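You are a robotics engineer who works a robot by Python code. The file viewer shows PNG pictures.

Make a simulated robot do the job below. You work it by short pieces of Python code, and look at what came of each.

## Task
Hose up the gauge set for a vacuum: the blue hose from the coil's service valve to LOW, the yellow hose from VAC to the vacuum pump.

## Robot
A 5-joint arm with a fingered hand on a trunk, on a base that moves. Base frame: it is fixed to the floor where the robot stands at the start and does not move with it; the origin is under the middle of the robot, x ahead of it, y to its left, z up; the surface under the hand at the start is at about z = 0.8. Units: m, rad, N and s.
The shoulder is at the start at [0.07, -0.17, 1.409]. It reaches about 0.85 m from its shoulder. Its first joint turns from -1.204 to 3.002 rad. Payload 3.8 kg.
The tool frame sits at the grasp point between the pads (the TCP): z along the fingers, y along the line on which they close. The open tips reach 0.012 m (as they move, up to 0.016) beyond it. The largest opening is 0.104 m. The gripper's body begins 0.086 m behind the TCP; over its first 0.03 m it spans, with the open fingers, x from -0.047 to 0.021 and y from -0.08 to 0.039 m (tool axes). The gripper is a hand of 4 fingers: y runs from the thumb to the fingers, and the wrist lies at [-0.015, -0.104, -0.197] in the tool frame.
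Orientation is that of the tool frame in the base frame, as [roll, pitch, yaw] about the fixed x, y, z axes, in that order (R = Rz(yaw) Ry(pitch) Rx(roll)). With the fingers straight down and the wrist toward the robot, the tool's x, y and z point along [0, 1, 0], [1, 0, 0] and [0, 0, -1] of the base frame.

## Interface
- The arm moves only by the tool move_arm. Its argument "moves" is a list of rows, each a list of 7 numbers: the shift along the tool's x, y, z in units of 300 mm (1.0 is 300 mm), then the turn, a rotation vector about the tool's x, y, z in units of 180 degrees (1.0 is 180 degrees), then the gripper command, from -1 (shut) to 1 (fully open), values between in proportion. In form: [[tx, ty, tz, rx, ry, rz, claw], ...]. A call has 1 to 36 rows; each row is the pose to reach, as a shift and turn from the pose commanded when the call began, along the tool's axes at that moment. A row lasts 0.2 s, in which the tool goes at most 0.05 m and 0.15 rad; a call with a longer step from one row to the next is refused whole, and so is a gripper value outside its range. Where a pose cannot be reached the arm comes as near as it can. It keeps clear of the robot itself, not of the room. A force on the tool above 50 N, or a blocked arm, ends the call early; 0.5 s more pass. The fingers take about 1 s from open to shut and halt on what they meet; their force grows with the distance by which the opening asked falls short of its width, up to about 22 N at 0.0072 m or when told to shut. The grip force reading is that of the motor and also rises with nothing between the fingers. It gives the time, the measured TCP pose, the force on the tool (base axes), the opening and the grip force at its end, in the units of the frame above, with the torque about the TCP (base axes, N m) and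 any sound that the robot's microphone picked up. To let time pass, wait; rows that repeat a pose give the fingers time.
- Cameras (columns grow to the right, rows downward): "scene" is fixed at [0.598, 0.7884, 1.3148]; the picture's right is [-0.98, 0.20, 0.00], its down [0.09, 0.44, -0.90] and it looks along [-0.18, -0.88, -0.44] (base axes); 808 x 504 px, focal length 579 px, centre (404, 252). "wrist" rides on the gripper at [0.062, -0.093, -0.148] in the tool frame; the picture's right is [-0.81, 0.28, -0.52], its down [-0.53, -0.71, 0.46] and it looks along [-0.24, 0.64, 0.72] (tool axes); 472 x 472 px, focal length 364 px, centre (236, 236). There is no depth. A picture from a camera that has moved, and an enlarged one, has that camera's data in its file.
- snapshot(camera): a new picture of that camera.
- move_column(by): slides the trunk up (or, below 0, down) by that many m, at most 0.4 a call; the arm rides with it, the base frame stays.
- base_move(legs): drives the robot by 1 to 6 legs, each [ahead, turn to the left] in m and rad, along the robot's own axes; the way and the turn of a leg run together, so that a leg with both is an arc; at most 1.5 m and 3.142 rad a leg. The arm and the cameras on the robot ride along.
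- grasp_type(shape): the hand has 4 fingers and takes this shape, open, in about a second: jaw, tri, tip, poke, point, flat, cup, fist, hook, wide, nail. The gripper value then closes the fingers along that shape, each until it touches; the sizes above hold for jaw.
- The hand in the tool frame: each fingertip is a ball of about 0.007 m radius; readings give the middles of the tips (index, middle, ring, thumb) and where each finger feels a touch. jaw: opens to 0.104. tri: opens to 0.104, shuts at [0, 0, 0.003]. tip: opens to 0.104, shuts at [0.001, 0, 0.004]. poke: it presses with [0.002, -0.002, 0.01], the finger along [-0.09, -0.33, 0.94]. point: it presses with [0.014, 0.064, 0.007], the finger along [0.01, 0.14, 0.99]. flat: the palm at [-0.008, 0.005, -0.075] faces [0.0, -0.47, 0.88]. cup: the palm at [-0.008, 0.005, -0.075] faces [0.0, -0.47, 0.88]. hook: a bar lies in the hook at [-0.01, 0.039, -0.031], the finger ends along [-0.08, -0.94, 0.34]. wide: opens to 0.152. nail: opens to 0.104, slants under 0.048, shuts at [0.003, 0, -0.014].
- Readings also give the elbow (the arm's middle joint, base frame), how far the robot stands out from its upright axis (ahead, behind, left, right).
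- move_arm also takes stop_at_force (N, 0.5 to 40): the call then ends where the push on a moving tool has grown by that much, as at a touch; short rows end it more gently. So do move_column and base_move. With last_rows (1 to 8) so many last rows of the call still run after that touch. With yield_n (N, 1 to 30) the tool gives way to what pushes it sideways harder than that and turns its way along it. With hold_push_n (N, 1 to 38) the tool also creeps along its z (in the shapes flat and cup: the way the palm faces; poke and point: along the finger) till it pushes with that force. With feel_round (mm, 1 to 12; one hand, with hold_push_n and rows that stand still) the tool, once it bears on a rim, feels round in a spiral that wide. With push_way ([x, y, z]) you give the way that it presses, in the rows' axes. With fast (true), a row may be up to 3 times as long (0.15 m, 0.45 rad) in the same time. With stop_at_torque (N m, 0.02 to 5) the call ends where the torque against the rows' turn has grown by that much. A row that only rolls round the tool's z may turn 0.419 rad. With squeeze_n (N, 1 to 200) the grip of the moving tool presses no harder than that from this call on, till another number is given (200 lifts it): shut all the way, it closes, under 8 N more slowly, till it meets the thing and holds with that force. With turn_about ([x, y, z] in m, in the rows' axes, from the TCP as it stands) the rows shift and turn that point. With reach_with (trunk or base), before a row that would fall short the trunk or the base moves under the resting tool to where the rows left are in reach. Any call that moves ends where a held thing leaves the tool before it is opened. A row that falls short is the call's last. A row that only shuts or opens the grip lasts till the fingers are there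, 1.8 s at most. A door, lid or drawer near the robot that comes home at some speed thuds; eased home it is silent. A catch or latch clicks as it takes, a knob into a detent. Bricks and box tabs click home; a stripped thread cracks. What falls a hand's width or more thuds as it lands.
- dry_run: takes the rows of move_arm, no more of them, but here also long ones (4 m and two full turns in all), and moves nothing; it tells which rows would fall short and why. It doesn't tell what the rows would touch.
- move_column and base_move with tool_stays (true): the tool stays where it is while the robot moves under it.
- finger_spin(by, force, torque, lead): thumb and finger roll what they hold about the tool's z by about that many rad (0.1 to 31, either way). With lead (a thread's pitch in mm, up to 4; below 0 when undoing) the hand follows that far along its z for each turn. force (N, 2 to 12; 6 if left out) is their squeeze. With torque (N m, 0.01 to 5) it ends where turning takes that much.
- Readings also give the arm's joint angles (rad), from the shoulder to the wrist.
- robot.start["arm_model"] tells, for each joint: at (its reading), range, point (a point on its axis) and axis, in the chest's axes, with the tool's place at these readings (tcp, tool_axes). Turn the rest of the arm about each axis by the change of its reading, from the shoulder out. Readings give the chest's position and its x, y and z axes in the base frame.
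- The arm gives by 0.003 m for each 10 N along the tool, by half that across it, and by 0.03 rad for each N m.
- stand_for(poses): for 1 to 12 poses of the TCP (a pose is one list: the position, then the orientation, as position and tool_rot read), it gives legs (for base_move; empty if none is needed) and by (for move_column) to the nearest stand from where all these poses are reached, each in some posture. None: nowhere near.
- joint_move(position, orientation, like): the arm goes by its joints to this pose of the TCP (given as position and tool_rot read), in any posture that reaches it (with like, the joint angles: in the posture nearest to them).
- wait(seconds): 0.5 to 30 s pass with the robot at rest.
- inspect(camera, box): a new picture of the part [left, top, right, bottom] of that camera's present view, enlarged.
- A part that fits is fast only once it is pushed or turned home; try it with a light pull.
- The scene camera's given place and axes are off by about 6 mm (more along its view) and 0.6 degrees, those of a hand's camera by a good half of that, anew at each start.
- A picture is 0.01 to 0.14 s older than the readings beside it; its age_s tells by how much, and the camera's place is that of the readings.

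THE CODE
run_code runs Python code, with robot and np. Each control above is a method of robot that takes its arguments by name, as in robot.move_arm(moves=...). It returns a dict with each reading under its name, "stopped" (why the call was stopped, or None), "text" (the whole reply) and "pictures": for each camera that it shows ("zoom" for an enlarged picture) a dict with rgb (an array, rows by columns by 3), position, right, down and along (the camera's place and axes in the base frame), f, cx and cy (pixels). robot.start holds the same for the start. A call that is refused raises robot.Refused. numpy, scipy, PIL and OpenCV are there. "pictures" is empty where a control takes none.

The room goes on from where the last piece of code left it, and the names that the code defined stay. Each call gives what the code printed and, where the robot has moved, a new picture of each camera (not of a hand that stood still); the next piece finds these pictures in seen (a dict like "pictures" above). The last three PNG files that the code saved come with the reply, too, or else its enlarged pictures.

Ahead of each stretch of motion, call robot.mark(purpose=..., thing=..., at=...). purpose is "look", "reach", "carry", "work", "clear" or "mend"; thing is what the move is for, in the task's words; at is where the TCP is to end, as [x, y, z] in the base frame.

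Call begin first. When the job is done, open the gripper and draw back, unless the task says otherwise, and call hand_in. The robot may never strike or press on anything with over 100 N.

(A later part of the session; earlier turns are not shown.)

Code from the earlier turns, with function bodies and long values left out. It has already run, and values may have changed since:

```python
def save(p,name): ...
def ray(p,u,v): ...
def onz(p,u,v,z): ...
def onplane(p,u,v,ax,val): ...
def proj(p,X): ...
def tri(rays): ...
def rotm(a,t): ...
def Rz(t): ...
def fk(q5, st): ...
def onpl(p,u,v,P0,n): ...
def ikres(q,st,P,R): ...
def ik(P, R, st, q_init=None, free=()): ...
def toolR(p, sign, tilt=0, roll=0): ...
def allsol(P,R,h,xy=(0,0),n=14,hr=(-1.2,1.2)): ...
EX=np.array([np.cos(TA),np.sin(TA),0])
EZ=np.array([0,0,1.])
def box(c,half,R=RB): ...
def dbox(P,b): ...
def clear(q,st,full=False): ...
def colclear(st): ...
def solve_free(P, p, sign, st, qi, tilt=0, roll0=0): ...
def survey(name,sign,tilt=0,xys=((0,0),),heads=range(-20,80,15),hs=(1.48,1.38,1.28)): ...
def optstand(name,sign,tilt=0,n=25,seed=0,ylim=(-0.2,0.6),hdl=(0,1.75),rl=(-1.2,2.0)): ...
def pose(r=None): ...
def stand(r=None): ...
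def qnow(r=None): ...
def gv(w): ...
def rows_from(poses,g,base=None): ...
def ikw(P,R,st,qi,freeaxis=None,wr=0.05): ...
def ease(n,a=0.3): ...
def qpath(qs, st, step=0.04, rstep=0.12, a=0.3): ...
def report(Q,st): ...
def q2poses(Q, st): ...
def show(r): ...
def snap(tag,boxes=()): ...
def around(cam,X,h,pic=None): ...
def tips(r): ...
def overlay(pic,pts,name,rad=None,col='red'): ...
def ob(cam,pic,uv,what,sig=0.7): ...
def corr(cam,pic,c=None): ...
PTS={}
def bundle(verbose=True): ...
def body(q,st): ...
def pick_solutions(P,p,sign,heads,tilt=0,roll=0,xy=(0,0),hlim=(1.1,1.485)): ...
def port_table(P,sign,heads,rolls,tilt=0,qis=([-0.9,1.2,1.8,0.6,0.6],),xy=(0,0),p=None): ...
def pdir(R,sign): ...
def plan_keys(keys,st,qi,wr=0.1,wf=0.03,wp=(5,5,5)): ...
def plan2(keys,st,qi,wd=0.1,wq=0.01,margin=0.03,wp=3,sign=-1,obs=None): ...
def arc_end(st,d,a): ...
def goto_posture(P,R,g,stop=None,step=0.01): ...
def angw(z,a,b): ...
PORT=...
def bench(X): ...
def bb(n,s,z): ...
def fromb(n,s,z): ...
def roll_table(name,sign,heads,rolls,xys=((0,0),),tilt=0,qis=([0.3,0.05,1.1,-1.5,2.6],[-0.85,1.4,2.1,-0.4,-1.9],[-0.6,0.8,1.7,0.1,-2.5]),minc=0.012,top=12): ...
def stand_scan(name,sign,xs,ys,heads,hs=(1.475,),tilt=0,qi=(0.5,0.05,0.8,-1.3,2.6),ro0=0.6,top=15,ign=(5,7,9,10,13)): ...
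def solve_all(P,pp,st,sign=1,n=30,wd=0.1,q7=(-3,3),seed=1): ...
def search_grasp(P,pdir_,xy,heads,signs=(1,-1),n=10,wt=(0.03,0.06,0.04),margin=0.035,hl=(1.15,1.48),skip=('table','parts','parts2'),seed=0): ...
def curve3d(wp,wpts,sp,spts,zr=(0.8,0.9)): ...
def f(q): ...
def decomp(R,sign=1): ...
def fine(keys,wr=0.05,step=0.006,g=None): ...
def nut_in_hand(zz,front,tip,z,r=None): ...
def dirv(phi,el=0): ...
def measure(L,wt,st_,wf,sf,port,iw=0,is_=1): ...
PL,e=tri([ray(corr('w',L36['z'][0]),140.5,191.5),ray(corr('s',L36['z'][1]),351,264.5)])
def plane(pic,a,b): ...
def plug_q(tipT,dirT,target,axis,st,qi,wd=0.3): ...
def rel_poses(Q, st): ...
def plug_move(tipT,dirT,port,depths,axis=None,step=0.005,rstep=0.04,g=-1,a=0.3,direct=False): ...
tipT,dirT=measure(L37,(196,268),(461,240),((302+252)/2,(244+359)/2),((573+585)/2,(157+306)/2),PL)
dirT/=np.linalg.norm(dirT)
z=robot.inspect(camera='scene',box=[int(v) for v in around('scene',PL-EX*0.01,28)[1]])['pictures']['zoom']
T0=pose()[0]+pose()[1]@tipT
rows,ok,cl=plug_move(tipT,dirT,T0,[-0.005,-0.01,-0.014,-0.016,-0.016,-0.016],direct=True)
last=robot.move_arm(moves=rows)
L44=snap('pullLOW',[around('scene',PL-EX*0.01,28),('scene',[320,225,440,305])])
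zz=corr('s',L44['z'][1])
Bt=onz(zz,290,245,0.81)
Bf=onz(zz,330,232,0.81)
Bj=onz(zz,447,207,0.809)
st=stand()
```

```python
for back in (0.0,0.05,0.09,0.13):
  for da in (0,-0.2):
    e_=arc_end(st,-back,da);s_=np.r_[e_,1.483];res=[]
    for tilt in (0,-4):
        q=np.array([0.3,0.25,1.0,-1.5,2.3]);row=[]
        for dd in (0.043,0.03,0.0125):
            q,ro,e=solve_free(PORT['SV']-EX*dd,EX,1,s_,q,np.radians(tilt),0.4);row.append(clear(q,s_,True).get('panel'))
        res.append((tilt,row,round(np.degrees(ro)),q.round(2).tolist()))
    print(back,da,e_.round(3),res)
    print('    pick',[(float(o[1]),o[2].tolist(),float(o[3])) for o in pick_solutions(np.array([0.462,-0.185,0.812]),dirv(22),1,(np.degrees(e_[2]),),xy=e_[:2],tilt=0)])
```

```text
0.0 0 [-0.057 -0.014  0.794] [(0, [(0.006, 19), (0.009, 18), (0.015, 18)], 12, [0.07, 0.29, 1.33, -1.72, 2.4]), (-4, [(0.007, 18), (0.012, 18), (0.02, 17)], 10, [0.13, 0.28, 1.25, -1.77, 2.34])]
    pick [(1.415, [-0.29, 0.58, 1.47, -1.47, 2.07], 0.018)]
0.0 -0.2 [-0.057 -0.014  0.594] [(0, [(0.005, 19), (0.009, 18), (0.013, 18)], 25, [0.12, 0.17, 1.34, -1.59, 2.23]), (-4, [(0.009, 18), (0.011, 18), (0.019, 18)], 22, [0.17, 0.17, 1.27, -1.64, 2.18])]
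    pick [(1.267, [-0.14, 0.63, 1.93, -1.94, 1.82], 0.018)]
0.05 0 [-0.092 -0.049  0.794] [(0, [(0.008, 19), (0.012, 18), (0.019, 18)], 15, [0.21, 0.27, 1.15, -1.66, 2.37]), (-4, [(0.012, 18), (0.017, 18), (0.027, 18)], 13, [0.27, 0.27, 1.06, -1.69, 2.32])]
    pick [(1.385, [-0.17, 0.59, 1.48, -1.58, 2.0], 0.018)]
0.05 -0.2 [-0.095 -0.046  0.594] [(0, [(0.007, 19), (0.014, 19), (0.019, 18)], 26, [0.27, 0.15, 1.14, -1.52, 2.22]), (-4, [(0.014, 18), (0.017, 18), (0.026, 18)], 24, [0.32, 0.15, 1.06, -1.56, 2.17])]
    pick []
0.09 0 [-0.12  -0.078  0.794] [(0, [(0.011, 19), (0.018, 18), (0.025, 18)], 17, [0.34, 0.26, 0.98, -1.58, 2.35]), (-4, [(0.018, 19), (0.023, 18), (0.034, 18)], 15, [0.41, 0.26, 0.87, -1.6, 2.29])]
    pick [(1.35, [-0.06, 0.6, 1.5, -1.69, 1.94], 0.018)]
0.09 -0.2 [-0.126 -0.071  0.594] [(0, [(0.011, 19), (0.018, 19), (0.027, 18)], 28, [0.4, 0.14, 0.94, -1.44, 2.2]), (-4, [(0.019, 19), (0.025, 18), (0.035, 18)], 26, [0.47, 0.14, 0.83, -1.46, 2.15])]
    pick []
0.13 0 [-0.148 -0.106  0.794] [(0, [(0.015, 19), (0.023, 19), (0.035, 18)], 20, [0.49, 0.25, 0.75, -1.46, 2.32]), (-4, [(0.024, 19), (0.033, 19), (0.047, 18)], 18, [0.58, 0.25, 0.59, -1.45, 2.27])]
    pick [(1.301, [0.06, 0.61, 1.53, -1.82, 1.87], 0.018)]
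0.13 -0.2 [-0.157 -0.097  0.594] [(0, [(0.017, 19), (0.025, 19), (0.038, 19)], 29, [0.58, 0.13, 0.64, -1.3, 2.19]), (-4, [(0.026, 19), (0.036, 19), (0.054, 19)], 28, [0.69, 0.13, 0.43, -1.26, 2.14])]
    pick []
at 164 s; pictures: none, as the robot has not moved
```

```python
st=stand();p,R=pose();back=0.095;e_=arc_end(st,-back,0)
RBg=toolR(dirv(20),1,0,0);CB=np.array([0.462,-0.185,0.812])
qB,sB,e=ik(CB,RBg,np.r_[e_,1.35],np.array([-0.06,0.6,1.5,-1.69,1.94]),free=(3,));print(qB,sB,e)
qBh=plan_keys([(CB+[-0.02,-0.03,0.02],RBg,None)],sB,qB,wr=0.03)[-1]
print('before backing',fk(qBh,st)[0],clear(qBh,st,True),'after',clear(qBh,np.r_[e_,st[3]],True))
keys=[(p+EX*(-0.002)-R[:,2]*0.018,R[:,0]),(p+EX*(-0.008)-R[:,2]*0.04+EZ*0.01,R[:,0]),(fromb(0.412,0.21,0.955),dirv(0,-2)),(fromb(0.42,0.08,0.985),dirv(10,-3))]
qs=plan2(keys,st,qnow(),wd=0.08,wq=0.002,margin=0.02,sign=1,wp=1.5,obs=('panel','gauge','coil','valve'))+[qBh]
Q=qpath(qs,st,step=0.035,rstep=0.12);report(Q,st)
rows=[[0,0,0,0,0,0,gv(0.028)]]+rows_from(rel_poses(Q,st),np.r_[[gv(0.028)]*4,np.linspace(gv(0.028),gv(0.034),len(Q)-4)]);d=robot.dry_run(moves=rows)['text'];print(d)
print(np.array([bench(fk(q,st)[0]) for q in Q[:7]]))
```

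```text
[-0.0336  0.5923  1.4831 -1.7171  1.9536] [-0.1234 -0.0815  0.7935  1.346 ] 6.766831496229908e-15
[-0.16  0.65  1.63 -1.79  2.01] [ 0.442 -0.215  0.832] x [0.94 0.35 0.01] z [ 0.03 -0.07 -1.  ] {'coil': (0.041, 4), 'table': (0.049, 12)}
before backing [ 0.5086 -0.1473  0.9647] {'coil': (0.039, 12)} after {}
[ 0.47  0.02  0.92 -1.43  2.59] [0.4551 0.2567 0.8862] p [ 0.97 -0.23 -0.01] z [ 0.12  0.55 -0.82] {'panel': (0.033, 19), 'gauge': (0.02, 5), 'pump': (0.058, 12)}
[ 0.45  0.02  1.06 -1.61  2.57] [0.448  0.2455 0.9147] p [ 0.97 -0.22 -0.04] z [ 0.08  0.51 -0.85] {'panel': (0.043, 2), 'gauge': (0.026, 7)}
[ 0.26  0.11  1.48 -1.89  2.33] [0.4311 0.1673 0.955 ] p [ 1.   -0.   -0.04] z [-0.03  0.45 -0.89] {'panel': (0.045, 6), 'gauge': (0.044, 9)}
[-0.05  0.32  1.89 -1.95  2.16] [0.426  0.0374 0.9835] p [0.97 0.22 0.09] z [ 0.02  0.33 -0.95] {'panel': (0.054, 6)}
18 rows; end [ 0.5086 -0.1473  0.9647] [-0.16  0.65  1.63 -1.79  2.01] {'panel': (0.031, 19), 'gauge': (0.016, 5), 'pump': (0.047, 12), 'coil': (0.034, 12)}
every row is in reach
fingertips at the last pose, as now bent (base frame): [[0.521, -0.157, 0.962], [0.505, -0.162, 0.962], [0.481, -0.15, 1.031], [0.503, -0.139, 0.962]]
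[[0.4287 0.3082 0.8716]
 [0.4264 0.3013 0.8832]
 [0.4241 0.2957 0.9027]
 [0.4195 0.282  0.9259]
 [0.4146 0.2524 0.9415]
 [0.4117 0.2194 0.9518]
 [0.4132 0.1868 0.9633]]
at 164 s; pictures: scene, wrist
```

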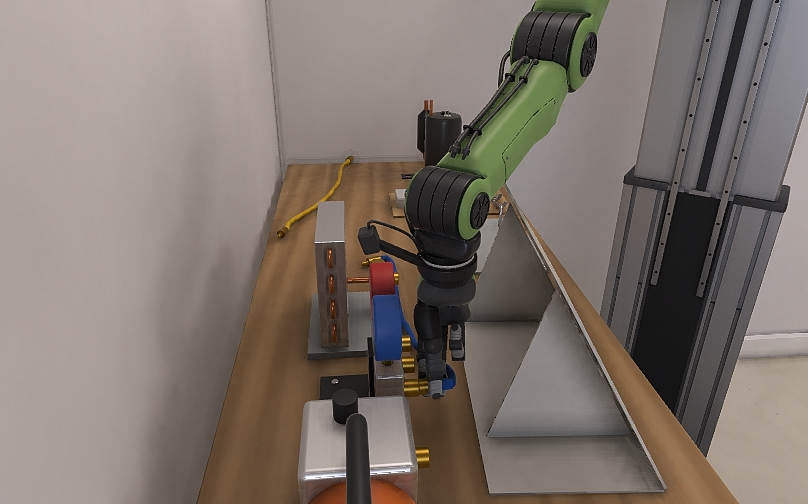

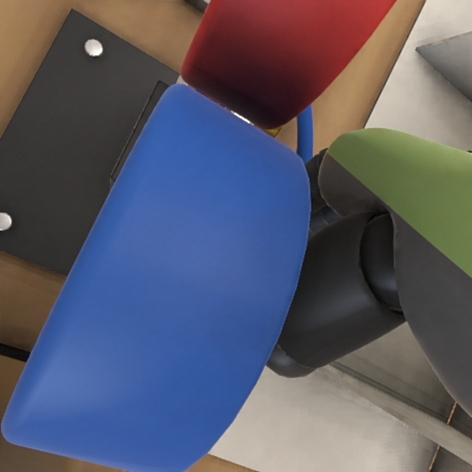

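```python
robot.mark(purpose='clear',thing='blue hose',at=[0.509,-0.147,0.965])
last=robot.move_arm(moves=rows);show(last)
L45=snap('afterLOW',[around('scene',PL-EX*0.01,28)])
robot.mark(purpose='reach',thing='blue hose',at=[float(v) for v in CB])
last=robot.base_move(legs=[[-back,0]]);show(last)
L46=snap('hovB');z=robot.inspect(camera='scene',box=[330,225,450,305])['pictures']['zoom'];save(z,'z2.png');L46['z'].append(z);save(L45['w'],'z3.png')
```

```text
{'t': 169.3, 'stopped': None, 'position': [0.5065, -0.1486, 0.967], 'tool_rot': [3.064, -0.008, 0.358], 'force': [0.9, -0.1, 0.0], 'moment': [0.01, -0.01, -0.01], 'gripper_width': 0.0343, 'gripper_force': 0.0, 'joint angles': [-0.161, 0.654, 0.0, 1.644, 0.0, -1.796, 2.012], 'chest position': [-0.0583, -0.0153, 1.4775], 'robot x, y, heading': [-0.0587, -0.0124, 0.793]}
fingertips: [[0.0096, 0.0243, 0.0042], [-0.009, 0.0234, 0.0035], [-0.0253, -0.0067, -0.0557], [0.0003, -0.0257, 0.0028]]
joints allow a turn about the tool's z of: [0.0, -0.698]
{'t': 171.1, 'stopped': None, 'position': [0.4415, -0.2138, 0.9659], 'tool_rot': [3.063, -0.005, 0.36], 'force': [0.5, 0.2, -0.5], 'moment': [0.01, 0.0, 0.03], 'gripper_width': 0.0341, 'gripper_force': 0.0, 'joint angles': [-0.161, 0.653, 0.0, 1.644, 0.0, -1.796, 2.012], 'chest position': [-0.122, -0.0803, 1.4783], 'robot x, y, heading': [-0.1236, -0.0799, 0.793]}
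fingertips: [[0.0096, 0.0243, 0.0042], [-0.009, 0.0234, 0.0035], [-0.0253, -0.0067, -0.0557], [0.0003, -0.0257, 0.0028]]
at 171 s; pictures: scene, wrist, z1.png, z2.png, z3.png
```

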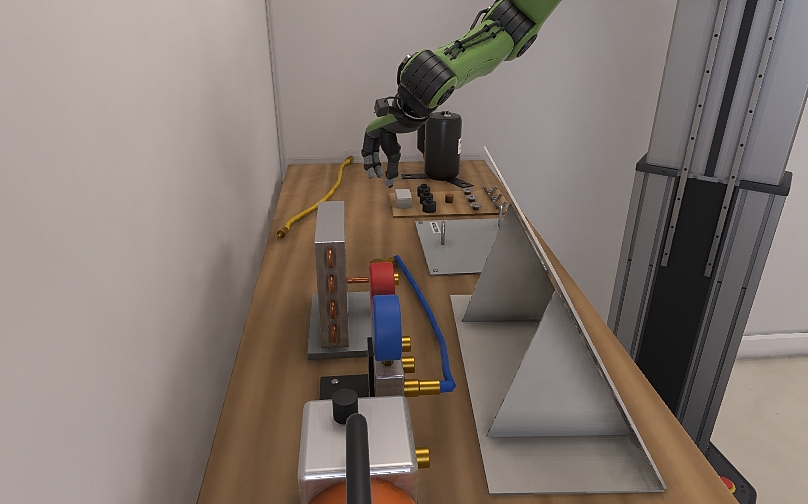

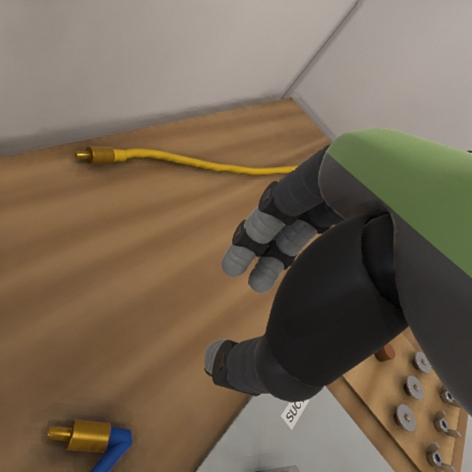

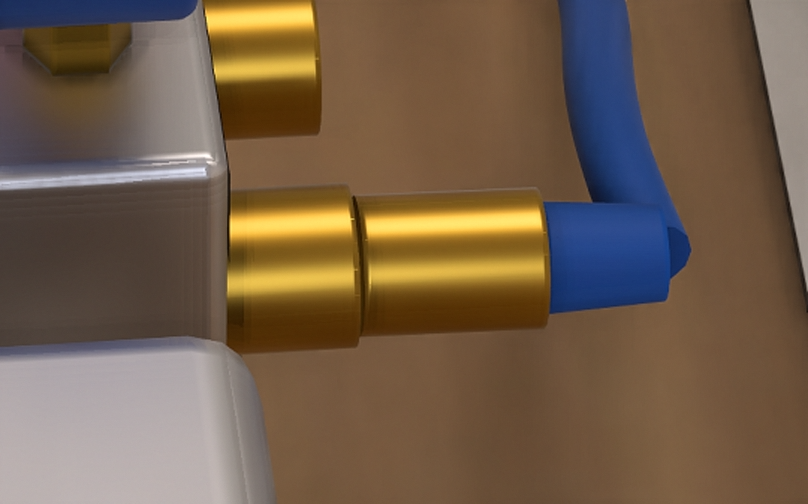

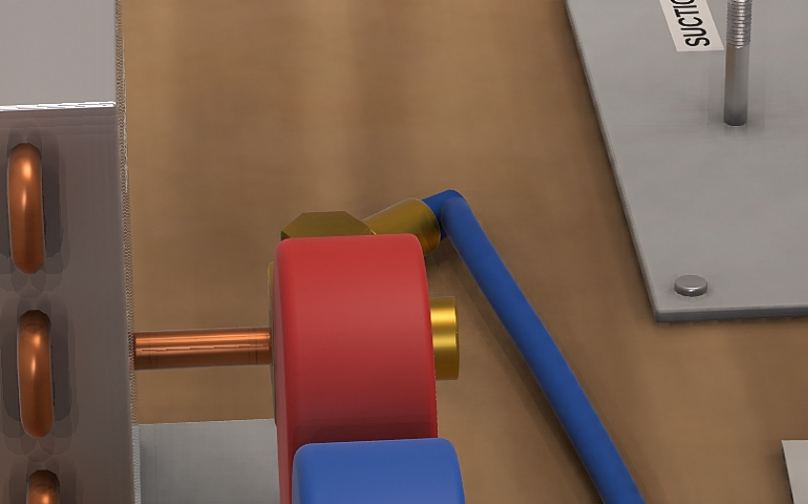

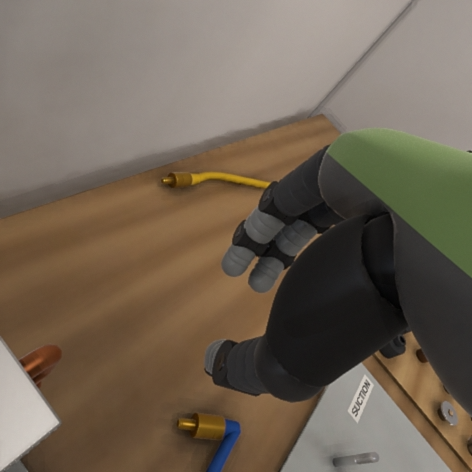

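```python
z=robot.inspect(camera='wrist',box=[40,372,140,472])['pictures']['zoom'];save(z,'z1.png');L46['z'].append(z)
w=corr('w',L46['w']);w5=corr('w',L45['w'])
for n,a_,b_ in (('tip',(49,432),(179,423)),('front',(71,434),(196,425)),('joint',(128,438),(236,429))): print(n,tri([ray(w,*a_),ray(w5,*b_)]),onz(w,*a_,0.8095),onz(w5,*b_,0.8095))
print('hose',onz(w,100,469,0.806),onz(w5,214,469,0.806),onz(corr('s',L46['z'][0]),530,345,0.807),onz(corr('s',L46['z'][0]),449,200,0.809))
for n,a_,b_ in (('ytip',(76,157),(163,181)),('yfront',(91,155),(175,180)),('yjoint',(126,155),(203,177))): print(n,onz(w,*a_,0.81),onz(w5,*b_,0.81))
```

```text
tip (array([ 0.4587, -0.155 ,  0.8131]), [0.0007027649022421294, 0.0007027649022419134]) [ 0.4581 -0.1553  0.8095] [ 0.4583 -0.1571  0.8095]
front (array([ 0.4477, -0.1623,  0.8164]), [0.0006085326933855846, 0.0006085326933855126]) [ 0.4469 -0.1634  0.8095] [ 0.4462 -0.1659  0.8095]
joint (array([ 0.4166, -0.1864,  0.8125]), [0.0005947260990612004, 0.0005947260990612285]) [ 0.4157 -0.1869  0.8095] [ 0.4158 -0.1885  0.8095]
hose [ 0.4163 -0.1628  0.806 ] [ 0.4135 -0.1542  0.806 ] [ 0.4095 -0.1029  0.807 ] [ 0.4156 -0.1936  0.809 ]
ytip [ 0.6374 -0.3243  0.81  ] [ 0.6393 -0.3295  0.81  ]
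yfront [ 0.6339 -0.3402  0.81  ] [ 0.6336 -0.3453  0.81  ]
yjoint [ 0.6194 -0.3769  0.81  ] [ 0.6196 -0.3868  0.81  ]
at 171 s; pictures: z1.png
```

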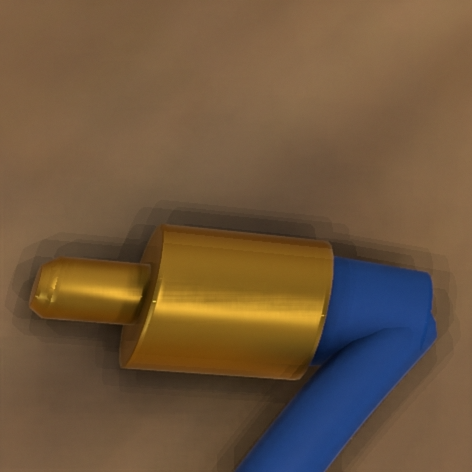

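```python
zz=corr('w',L46['z'][1]);c,d_=nut_in_hand(zz,((163+122)/2,(226+369)/2),(35,288),0.8097)
CB=np.array([0.4367,-0.1725,0.8097]);RBg=toolR(dirv(34),1,np.radians(1),0)
P1=CB+RBg[:,0]*0.004+RBg[:,1]*0.001;P1[2]=0.8125
rows,hh=goto_posture(P1,RBg,gv(0.03),step=0.02)
d=robot.dry_run(moves=rows)['text'];print(d)
assert 'every row is in reach' in d and hh<1.44
last=robot.move_arm(moves=rows);show(last)
print(clear(qnow(),np.r_[stand()[:3],hh],True))
last=robot.move_column(by=float(0.83-last['position'][2]));show(last)
L47=snap('B2',[('wrist',[150,240,300,390]),around('scene',CB,30)])
```

```text
centre [ 0.4367 -0.17    0.8097] phi 36.0 in tool [ 0.0102 -0.0548  0.1524] dir [ 0.9641 -0.2649 -0.016 ] pin 0.014251342445542839
need h 1.319589348012127 1.7311732702215632e-12 [-0.179  0.634  1.742 -1.705  1.849]
every row is in reach
fingertips at the last pose, as now bent (base frame): [[0.461, -0.187, 0.968], [0.446, -0.197, 0.968], [0.415, -0.181, 1.026], [0.426, -0.151, 0.969]]
{'t': 172.2, 'stopped': None, 'position': [0.4399, -0.1712, 0.9714], 'tool_rot': [-3.141, -0.018, 0.594], 'force': [0.0, -0.2, 0.5], 'moment': [-0.02, 0.01, -0.03], 'gripper_width': 0.0289, 'gripper_force': 0.1, 'joint angles': [-0.176, 0.634, 0.0, 1.742, 0.0, -1.707, 1.847], 'chest position': [-0.1245, -0.0816, 1.4788], 'robot x, y, heading': [-0.1236, -0.0799, 0.793]}
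fingertips: [[0.0093, 0.0221, 0.0033], [-0.01, 0.0219, 0.0041], [-0.0253, -0.0067, -0.0557], [0.0003, -0.0222, 0.0026]]
joints allow a turn about the tool's z of: [0.175, -0.175]
{'panel': (0.048, 0), 'table': (0.034, 12)}
{'t': 174.3, 'stopped': None, 'position': [0.4406, -0.1714, 0.8323], 'tool_rot': [-3.14, -0.019, 0.591], 'force': [-0.9, -0.2, -0.9], 'moment': [-0.04, 0.0, 0.01], 'gripper_width': 0.0289, 'gripper_force': 0.0, 'joint angles': [-0.175, 0.634, 0.0, 1.738, 0.0, -1.705, 1.848], 'chest position': [-0.1237, -0.0816, 1.3387], 'robot x, y, heading': [-0.1236, -0.0799, 0.793]}
fingertips: [[0.0093, 0.0221, 0.0033], [-0.01, 0.0219, 0.0041], [-0.0253, -0.0067, -0.0557], [0.0003, -0.0222, 0.0026]]
at 174 s; pictures: scene, wrist, z1.png, z2.png
```

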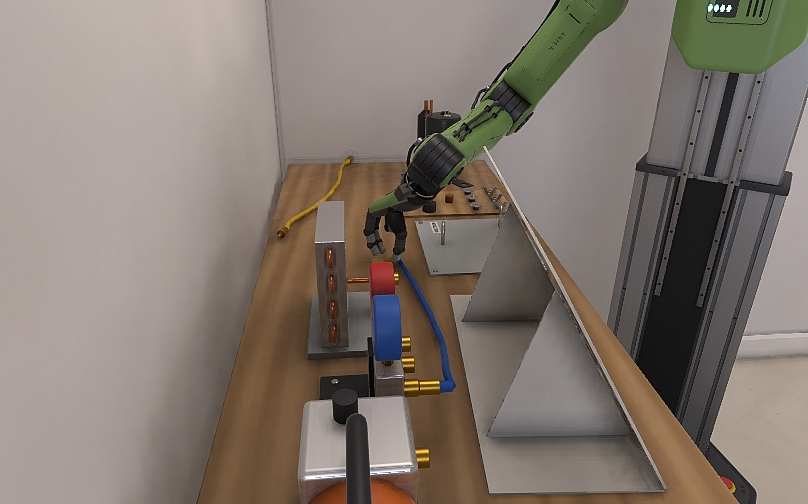

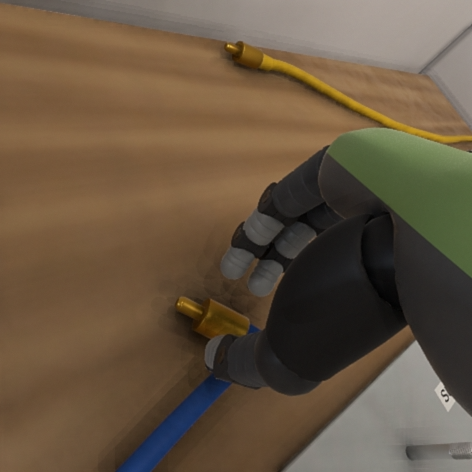

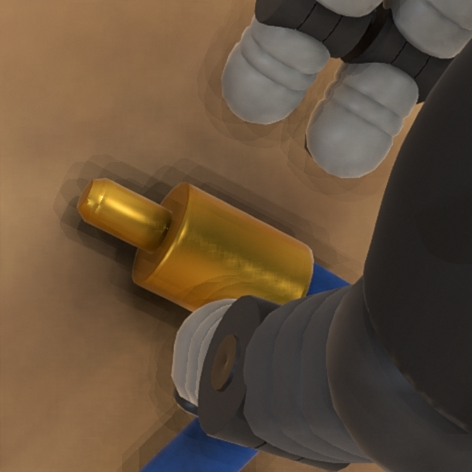

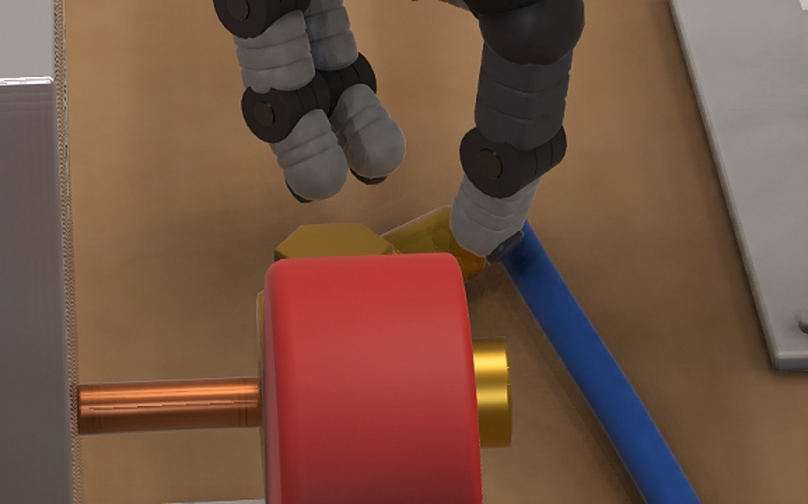

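```python
zz=corr('w',L47['z'][0]);c,d_=nut_in_hand(zz,((186+134)/2,(184+281)/2),(86,196),0.8097)
w=corr('w',L47['w']);h1=onz(w,212,390,0.806);h2=onz(w,140,462,0.806);th=tips(last)[3]
dd=(h2-h1)/np.linalg.norm(h2-h1);print(h1,h2,'thumb',th,'to hose',np.cross(dd,th-h1)[2],'to nut',np.cross(d_,th-c)[2])
last=robot.move_column(by=-0.0205,stop_at_force=2.5);show(last)
L48=snap('B3',[('wrist',[150,230,300,380]),around('scene',CB,30)])
```

```text
centre [ 0.439  -0.1707  0.8097] phi 36.9 in tool [-0.0014 -0.0015  0.0226] dir [ 0.9984 -0.0524  0.0191] pin 0.013754057616684644
[ 0.4154 -0.1492  0.806 ] [ 0.4113 -0.1065  0.806 ] thumb [ 0.4285 -0.1528  0.8297] to hose -0.012738938169744992 to nut 0.020616580379965485
{'t': 176.2, 'stopped': 'the force on the tool changed by as much as was asked; the commanded pose is now the measured one', 'position': [0.4409, -0.1695, 0.8152], 'tool_rot': [-3.14, -0.019, 0.591], 'force': [1.2, -0.3, 1.6], 'moment': [0.07, 0.0, -0.03], 'gripper_width': 0.0317, 'gripper_force': 0.1, 'joint angles': [-0.171, 0.634, 0.0, 1.744, 0.0, -1.712, 1.845], 'chest position': [-0.1233, -0.0818, 1.3203], 'robot x, y, heading': [-0.1236, -0.0799, 0.793]}
fingertips: [[0.0093, 0.0221, 0.0033], [-0.01, 0.0219, 0.0041], [-0.0253, -0.0067, -0.0557], [0.0003, -0.0222, 0.0026]]
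stopped: the force on the tool changed by as much as was asked; the commanded pose is now the measured one
at 176 s; pictures: scene, wrist, z1.png, z2.png
```

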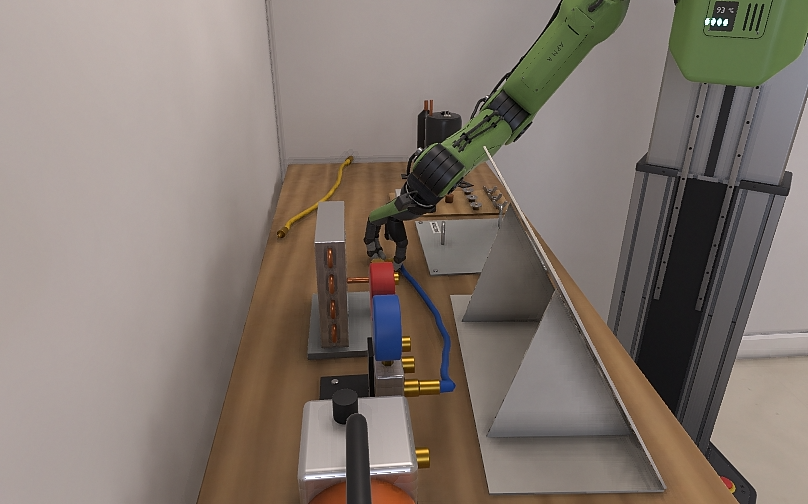

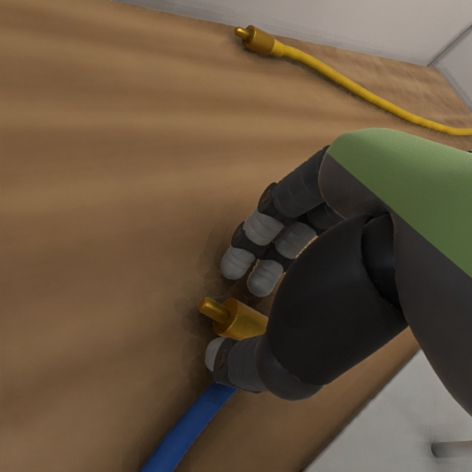

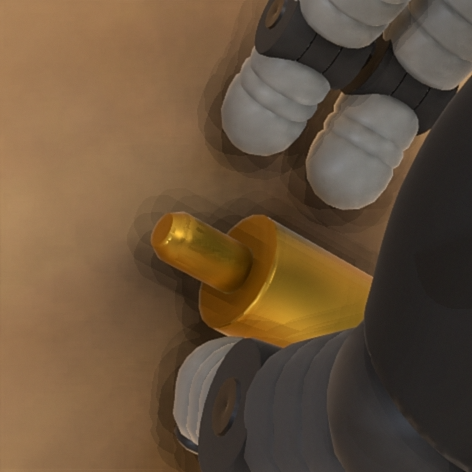

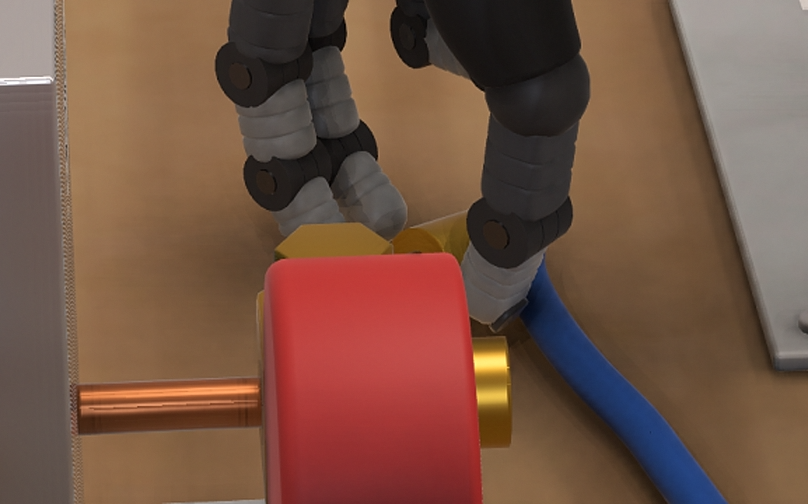

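```python
def plug_mono(pic,e1,e2,tip,r=None,D=0.0196,Lp=0.014):
    # front-face ends e1,e2 (major axis) give depth; tip gives direction (two roots)
    o,d=ray(pic,(e1[0]+e2[0])/2,(e1[1]+e2[1])/2);dist=D/angw(pic,e1,e2);Fr=o+d*dist
    o,t=ray(pic,*tip);b=t@(Fr-o);disc=b*b-((Fr-o)@(Fr-o)-Lp**2);p,R=pose(r);print('front',Fr,'in tool',R.T@(Fr-p))
    for sg in (-1,1):
        T=o+t*(b+sg*np.sqrt(max(disc,0)));print('  dir',((T-Fr)/Lp).round(2),'in tool',(R.T@(T-Fr)/Lp).round(2))
    return Fr
plug_mono(corr('w',L47['z'][0]),(186,184),(134,281),(86,196),L47['r'])
plug_mono(corr('w',L48['z'][0]),(264,215),(210,326),(167,232))
X,e=tri([ray(corr('w',L48['z'][0]),237,270.5),ray(corr('s',L48['z'][1]),417,255)]);p,R=pose();print(X,e,R.T@(X-p))
```

```text
front [ 0.4499 -0.1755  0.7898] in tool [0.0046 0.0086 0.0426]
  dir [ 0.91  0.55 -0.21] in tool [1.05 0.05 0.23]
  dir [ 0.91  0.55 -0.21] in tool [1.05 0.05 0.23]
front [ 0.4409 -0.1705  0.8013] in tool [-0.0008  0.0009  0.0139]
  dir [0.78 0.61 0.11] in tool [ 0.99 -0.07 -0.09]
  dir [ 0.83  0.21 -0.52] in tool [0.79 0.29 0.54]
[ 0.4406 -0.1598  0.8166] [0.0003362446589779812, 0.0003362446589780906] [ 0.0052 -0.0082 -0.0013]
at 176 s; pictures: none, as the robot has not moved
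```

```python
for phi in (25,18,12):
    Rn=toolR(dirv(phi),1,np.radians(1),0);q,s,e=ik(np.array([0.437,-0.182,0.8135]),Rn,stand(),qnow(),free=(3,));print(phi,q.round(2),s[3].round(3),e)
Rn=toolR(dirv(18),1,np.radians(1),0)
Q,st=fine([(np.array([0.438,-0.182,0.8155]),Rn)],wr=0.05)
```

```text
25 [-0.14  0.61  1.66 -1.74  1.96] 1.336 3.82083315460377e-12
18 [-0.1   0.58  1.59 -1.78  2.03] 1.343 3.929186165588385e-13
12 [-0.05  0.56  1.52 -1.8   2.1 ] 1.352 4.6289851202131755e-11
[-0.098  0.609  1.665 -1.861  2.025] [ 0.438  -0.182   0.8155] {'phi': np.float64(18.1), 'tilt': np.float64(1.2), 'roll': np.float64(-1.6)}
6 rows; end [ 0.4387 -0.1822  0.8164] [-0.1   0.61  1.67 -1.86  2.03] {'panel': (0.049, 0), 'table': (0.035, 12), 'coil': (0.039, 3)}
at 176 s; pictures: none, as the robot has not moved
```

```python
rows=rows_from(rel_poses(Q,st),gv(0.03));d=robot.dry_run(moves=rows)['text'];print(d)
assert 'every row is in reach' in d
last=robot.move_arm(moves=rows);show(last)
L49=snap('B4',[('wrist',[150,230,300,380]),around('scene',CB,30)])
```

```text
every row is in reach
fingertips at the last pose, as now bent (base frame): [[0.453, -0.202, 0.812], [0.436, -0.207, 0.812], [0.41, -0.183, 0.87], [0.43, -0.161, 0.812]]
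{'t': 177.9, 'stopped': None, 'position': [0.4376, -0.183, 0.8159], 'tool_rot': [3.114, -0.021, 0.318], 'force': [-0.6, 1.1, 0.6], 'moment': [0.02, 0.0, -0.01], 'gripper_width': 0.0302, 'gripper_force': 0.1, 'joint angles': [-0.099, 0.609, 0.0, 1.667, 0.0, -1.864, 2.026], 'chest position': [-0.1235, -0.0817, 1.3203], 'robot x, y, heading': [-0.1236, -0.0799, 0.793]}
fingertips: [[0.0093, 0.0221, 0.0033], [-0.01, 0.0219, 0.0041], [-0.0253, -0.0067, -0.0557], [0.0003, -0.0222, 0.0026]]
joints allow a turn about the tool's z of: [0.0, -0.175]
at 178 s; pictures: scene, wrist, z1.png, z2.png
```

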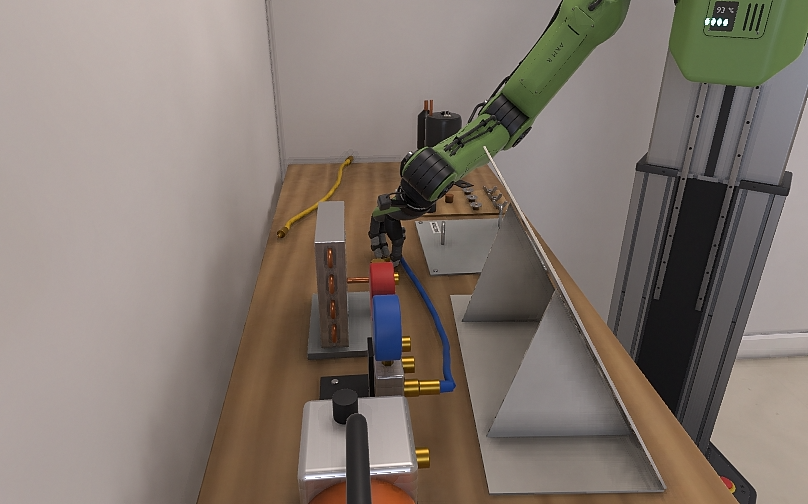

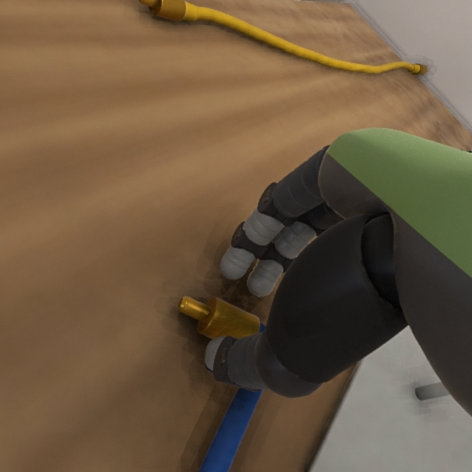

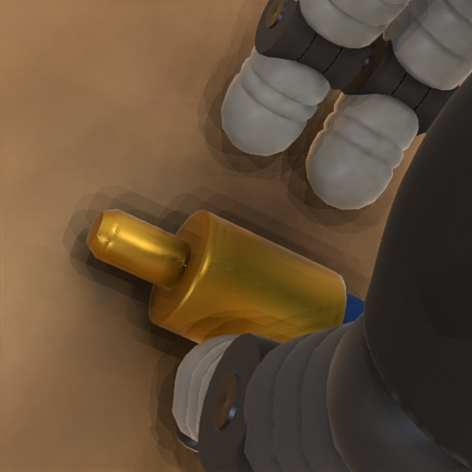

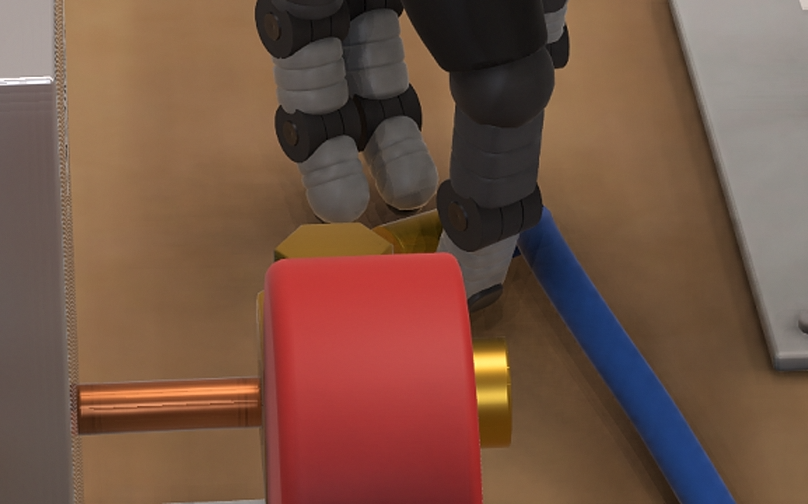

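```python
import inspect as _i
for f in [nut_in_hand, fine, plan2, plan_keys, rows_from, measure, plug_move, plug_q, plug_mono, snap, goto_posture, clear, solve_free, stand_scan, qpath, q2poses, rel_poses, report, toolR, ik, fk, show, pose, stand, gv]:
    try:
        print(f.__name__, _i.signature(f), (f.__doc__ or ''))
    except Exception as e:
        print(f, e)
print(nut_in_hand(corr('w',L49['z'][0]),(178.5,267),(95,231),0.8097))
print(pose(), stand(), qnow())
L50=snap('50',[('wrist',[150,230,300,380]),('scene',[400,150,808,420])])
```

```text
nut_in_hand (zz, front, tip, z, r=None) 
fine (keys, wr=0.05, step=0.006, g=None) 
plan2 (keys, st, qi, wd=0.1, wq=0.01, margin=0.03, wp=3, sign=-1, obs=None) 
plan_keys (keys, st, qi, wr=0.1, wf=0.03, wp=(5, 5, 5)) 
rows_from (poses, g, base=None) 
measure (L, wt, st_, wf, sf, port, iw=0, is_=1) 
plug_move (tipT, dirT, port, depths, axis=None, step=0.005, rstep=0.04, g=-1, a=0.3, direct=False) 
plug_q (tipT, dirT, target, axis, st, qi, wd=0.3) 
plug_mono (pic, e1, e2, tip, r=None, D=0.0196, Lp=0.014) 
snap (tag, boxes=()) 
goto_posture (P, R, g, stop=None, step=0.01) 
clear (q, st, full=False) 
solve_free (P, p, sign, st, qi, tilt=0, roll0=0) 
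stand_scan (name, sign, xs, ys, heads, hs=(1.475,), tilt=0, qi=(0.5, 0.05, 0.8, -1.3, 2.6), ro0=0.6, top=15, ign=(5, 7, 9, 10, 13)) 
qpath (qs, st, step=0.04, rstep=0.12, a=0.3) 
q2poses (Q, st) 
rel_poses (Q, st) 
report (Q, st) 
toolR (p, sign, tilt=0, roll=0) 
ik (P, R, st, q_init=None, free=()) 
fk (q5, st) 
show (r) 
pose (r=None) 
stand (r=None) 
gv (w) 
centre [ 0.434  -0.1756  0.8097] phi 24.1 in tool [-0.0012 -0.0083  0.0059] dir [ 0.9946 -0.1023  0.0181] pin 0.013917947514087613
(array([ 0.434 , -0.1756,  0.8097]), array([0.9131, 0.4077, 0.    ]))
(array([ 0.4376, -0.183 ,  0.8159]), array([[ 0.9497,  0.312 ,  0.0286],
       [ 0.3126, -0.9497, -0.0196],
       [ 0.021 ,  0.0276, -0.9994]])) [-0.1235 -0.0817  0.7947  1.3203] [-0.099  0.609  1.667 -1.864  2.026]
at 178 s; pictures: z1.png, z2.png
```

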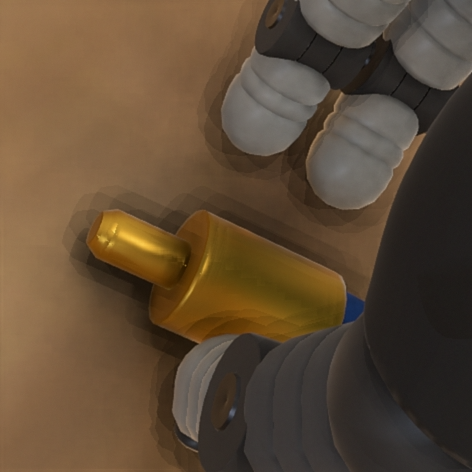

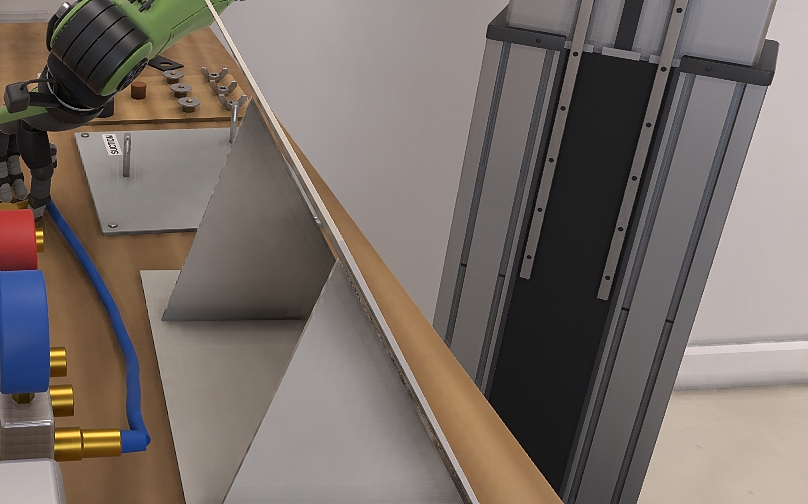

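```python
from PIL import Image
Image.fromarray(L50['s']['rgb']).save('a.png'); Image.fromarray(L50['w']['rgb']).save('b.png')
```

```text
at 178 s; pictures: a.png, b.png
```

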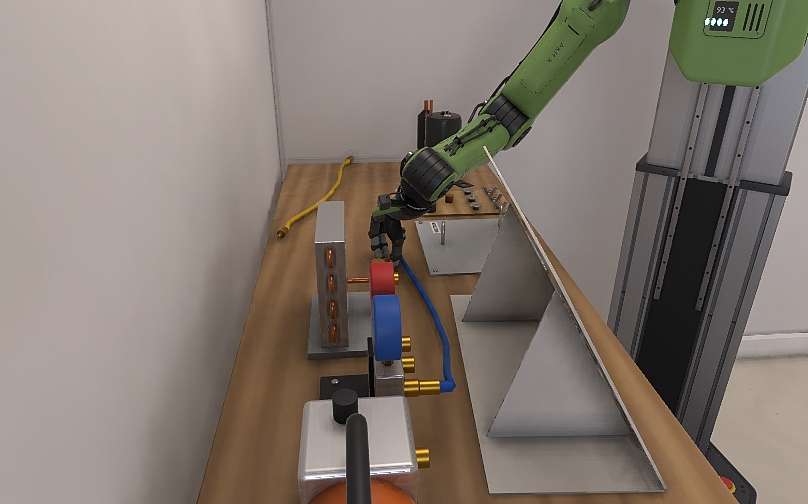

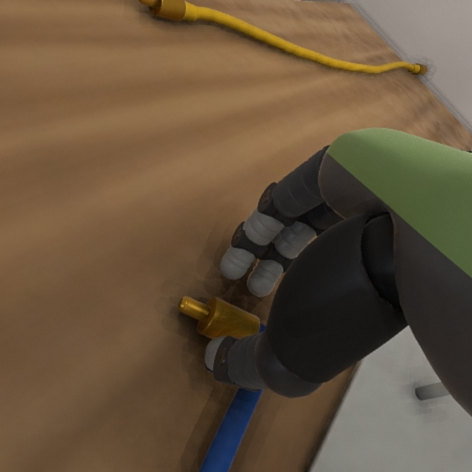

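```python
c,d=nut_in_hand(corr('w',L50['z'][0]),(178.5,267),(95,231),0.8097)
P=np.array([c[0],c[1],0.8155])-d*0.0005
Q,st=fine([(P,toolR(dirv(np.radians(23.5),0) if False else d,1,np.radians(0),np.radians(-1.5)))])
rows=rows_from(rel_poses(Q,st),gv(0.030));print(robot.dry_run(moves=rows)['text'][:200])
print(np.round(rows,3))
```

```text
centre [ 0.434  -0.1756  0.8097] phi 24.1 in tool [-0.0012 -0.0083  0.0059] dir [ 0.9946 -0.1023  0.0181] pin 0.013917947514087613
[-0.122  0.609  1.704 -1.831  1.945] [ 0.4335 -0.1758  0.8155] {'phi': np.float64(24.0), 'tilt': np.float64(-0.1), 'roll': np.float64(-0.6)}
2 rows; end [ 0.4337 -0.1752  0.8162] [-0.12  0.61  1.7  -1.83  1.94] {'panel': (0.049, 0), 'coil': (0.046, 3), 'table': (0.036, 12)}
every row is in reach
fingertips at the last pose, as now bent (base frame): [[0.451, -0.193, 0.811], [0.434, -0.2, 0.811], [0.408, -0.179, 0.87], [0.424, -0.155, 0.812]]
[[-0.003 -0.013  0.     0.003 -0.003 -0.017 -0.423]
 [-0.005 -0.027  0.     0.006 -0.006 -0.033 -0.423]]
at 178 s; pictures: scene, wrist
```

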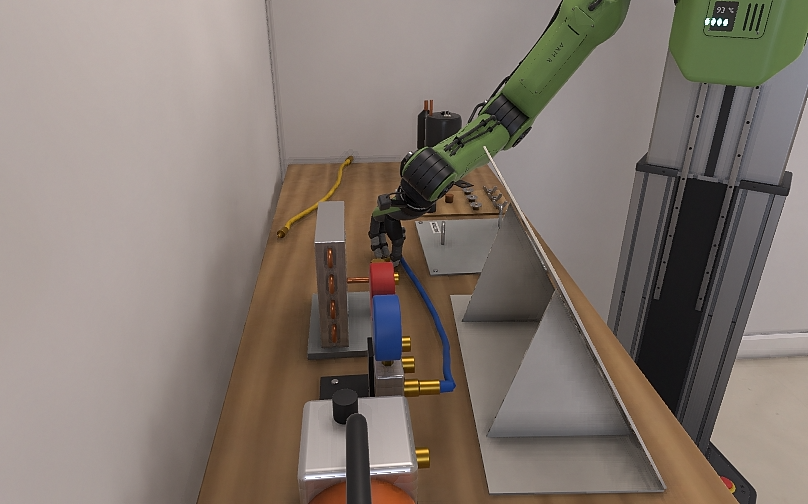

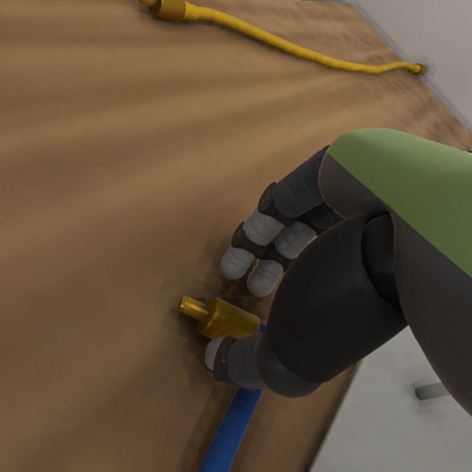

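```python
robot.mark(purpose='reach',thing='blue hose, second end',at=[0.4335,-0.1758,0.812])
last=robot.move_arm(moves=rows);show(last)
last=robot.move_column(by=-0.0055,stop_at_force=2.5);show(last)
L51=snap('51',[('wrist',[150,230,300,380])])
```

```text
{'t': 178.8, 'stopped': None, 'position': [0.4329, -0.1767, 0.8149], 'tool_rot': [3.13, 0.002, 0.42], 'force': [0.6, -0.2, -0.5], 'moment': [0.01, 0.0, 0.0], 'gripper_width': 0.0303, 'gripper_force': 0.0, 'joint angles': [-0.126, 0.611, 0.0, 1.705, 0.0, -1.829, 1.944], 'chest position': [-0.1234, -0.0819, 1.3203], 'robot x, y, heading': [-0.1236, -0.0799, 0.793]}
fingertips: [[0.0093, 0.0221, 0.0033], [-0.01, 0.0219, 0.0041], [-0.0253, -0.0067, -0.0557], [0.0003, -0.0222, 0.0026]]
joints allow a turn about the tool's z of: [0.0, -0.349]
{'t': 179.8, 'stopped': 'the force on the tool changed by as much as was asked; the commanded pose is now the measured one', 'position': [0.4332, -0.1758, 0.8123], 'tool_rot': [3.133, 0.001, 0.422], 'force': [0.8, 0.3, 1.7], 'moment': [0.0, 0.01, -0.04], 'gripper_width': 0.0308, 'gripper_force': 0.0, 'joint angles': [-0.122, 0.607, 0.0, 1.693, 0.0, -1.819, 1.944], 'chest position': [-0.1235, -0.0818, 1.3203], 'robot x, y, heading': [-0.1236, -0.0799, 0.793]}
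fingertips: [[0.0093, 0.0221, 0.0033], [-0.01, 0.0219, 0.0041], [-0.0253, -0.0067, -0.0557], [0.0003, -0.0222, 0.0026]]
touch: [-, -, -, [0.0031, -0.0263, 0.011]]
stopped: the force on the tool changed by as much as was asked; the commanded pose is now the measured one
at 180 s; pictures: scene, wrist, z1.png
```

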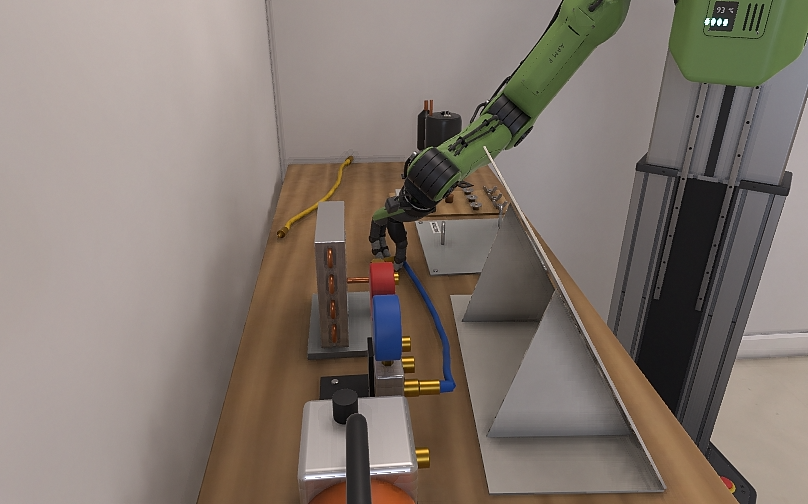

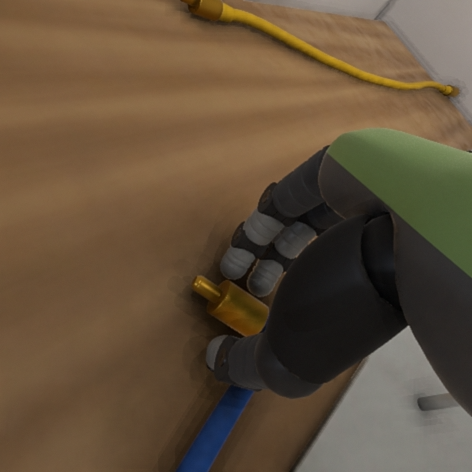

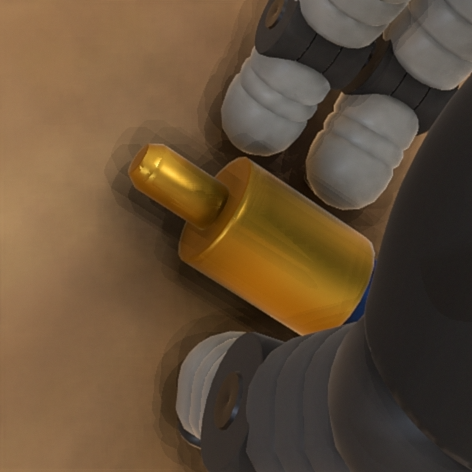

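```python
c,d=nut_in_hand(corr('w',L51['z'][0]),(214,204),(140,160),0.8097)
plug_mono(corr('w',L51['z'][0]),(245,157),(181,256),(140,160),D=0.0178)
```

```text
centre [ 0.4332 -0.1776  0.8097] phi 23.8 in tool [-0.0008  0.0016  0.0026] dir [ 1.      0.0058 -0.001 ] pin 0.013501350194159394
front [ 0.4444 -0.1723  0.8094] in tool [0.0116 0.0014 0.0029]
  dir [0.89 0.43 0.11] in tool [ 0.99 -0.03 -0.11]
  dir [ 0.9   0.06 -0.42] in tool [0.85 0.31 0.42]
at 180 s; pictures: none, as the robot has not moved
```

```python
robot.mark(purpose='reach',thing='blue hose, second end',at=[0.4332,-0.1758,0.8123])
last=robot.move_arm(moves=[[0,0,0,0,0,0,-1],[0,0,0,0,0,0,-1]]);show(last)
L52=snap('52',[('wrist',[150,230,300,380])])
```

```text
{'t': 181.3, 'stopped': None, 'position': [0.4335, -0.1764, 0.8118], 'tool_rot': [3.133, 0.001, 0.422], 'force': [-0.9, 0.4, 0.5], 'moment': [-0.04, -0.03, -0.02], 'gripper_width': 0.0119, 'gripper_force': 22.3, 'joint angles': [-0.124, 0.607, 0.0, 1.693, 0.0, -1.819, 1.944], 'chest position': [-0.1235, -0.0818, 1.3203], 'robot x, y, heading': [-0.1236, -0.0799, 0.793]}
mean force: [0.0, 0.08, 1.18]
fingertips: [[0.0078, 0.012, 0.0046], [-0.0093, 0.0118, 0.0041], [-0.0255, -0.0075, -0.0592], [-0.0002, -0.0149, 0.0026]]
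touch: [[0.0082, 0.0068, 0.0042], [-0.0097, 0.008, 0.003], -, [-0.0002, -0.0092, 0.003]]
joints allow a turn about the tool's z of: [0.0, -0.524]
at 181 s; pictures: scene, wrist, z1.png
```

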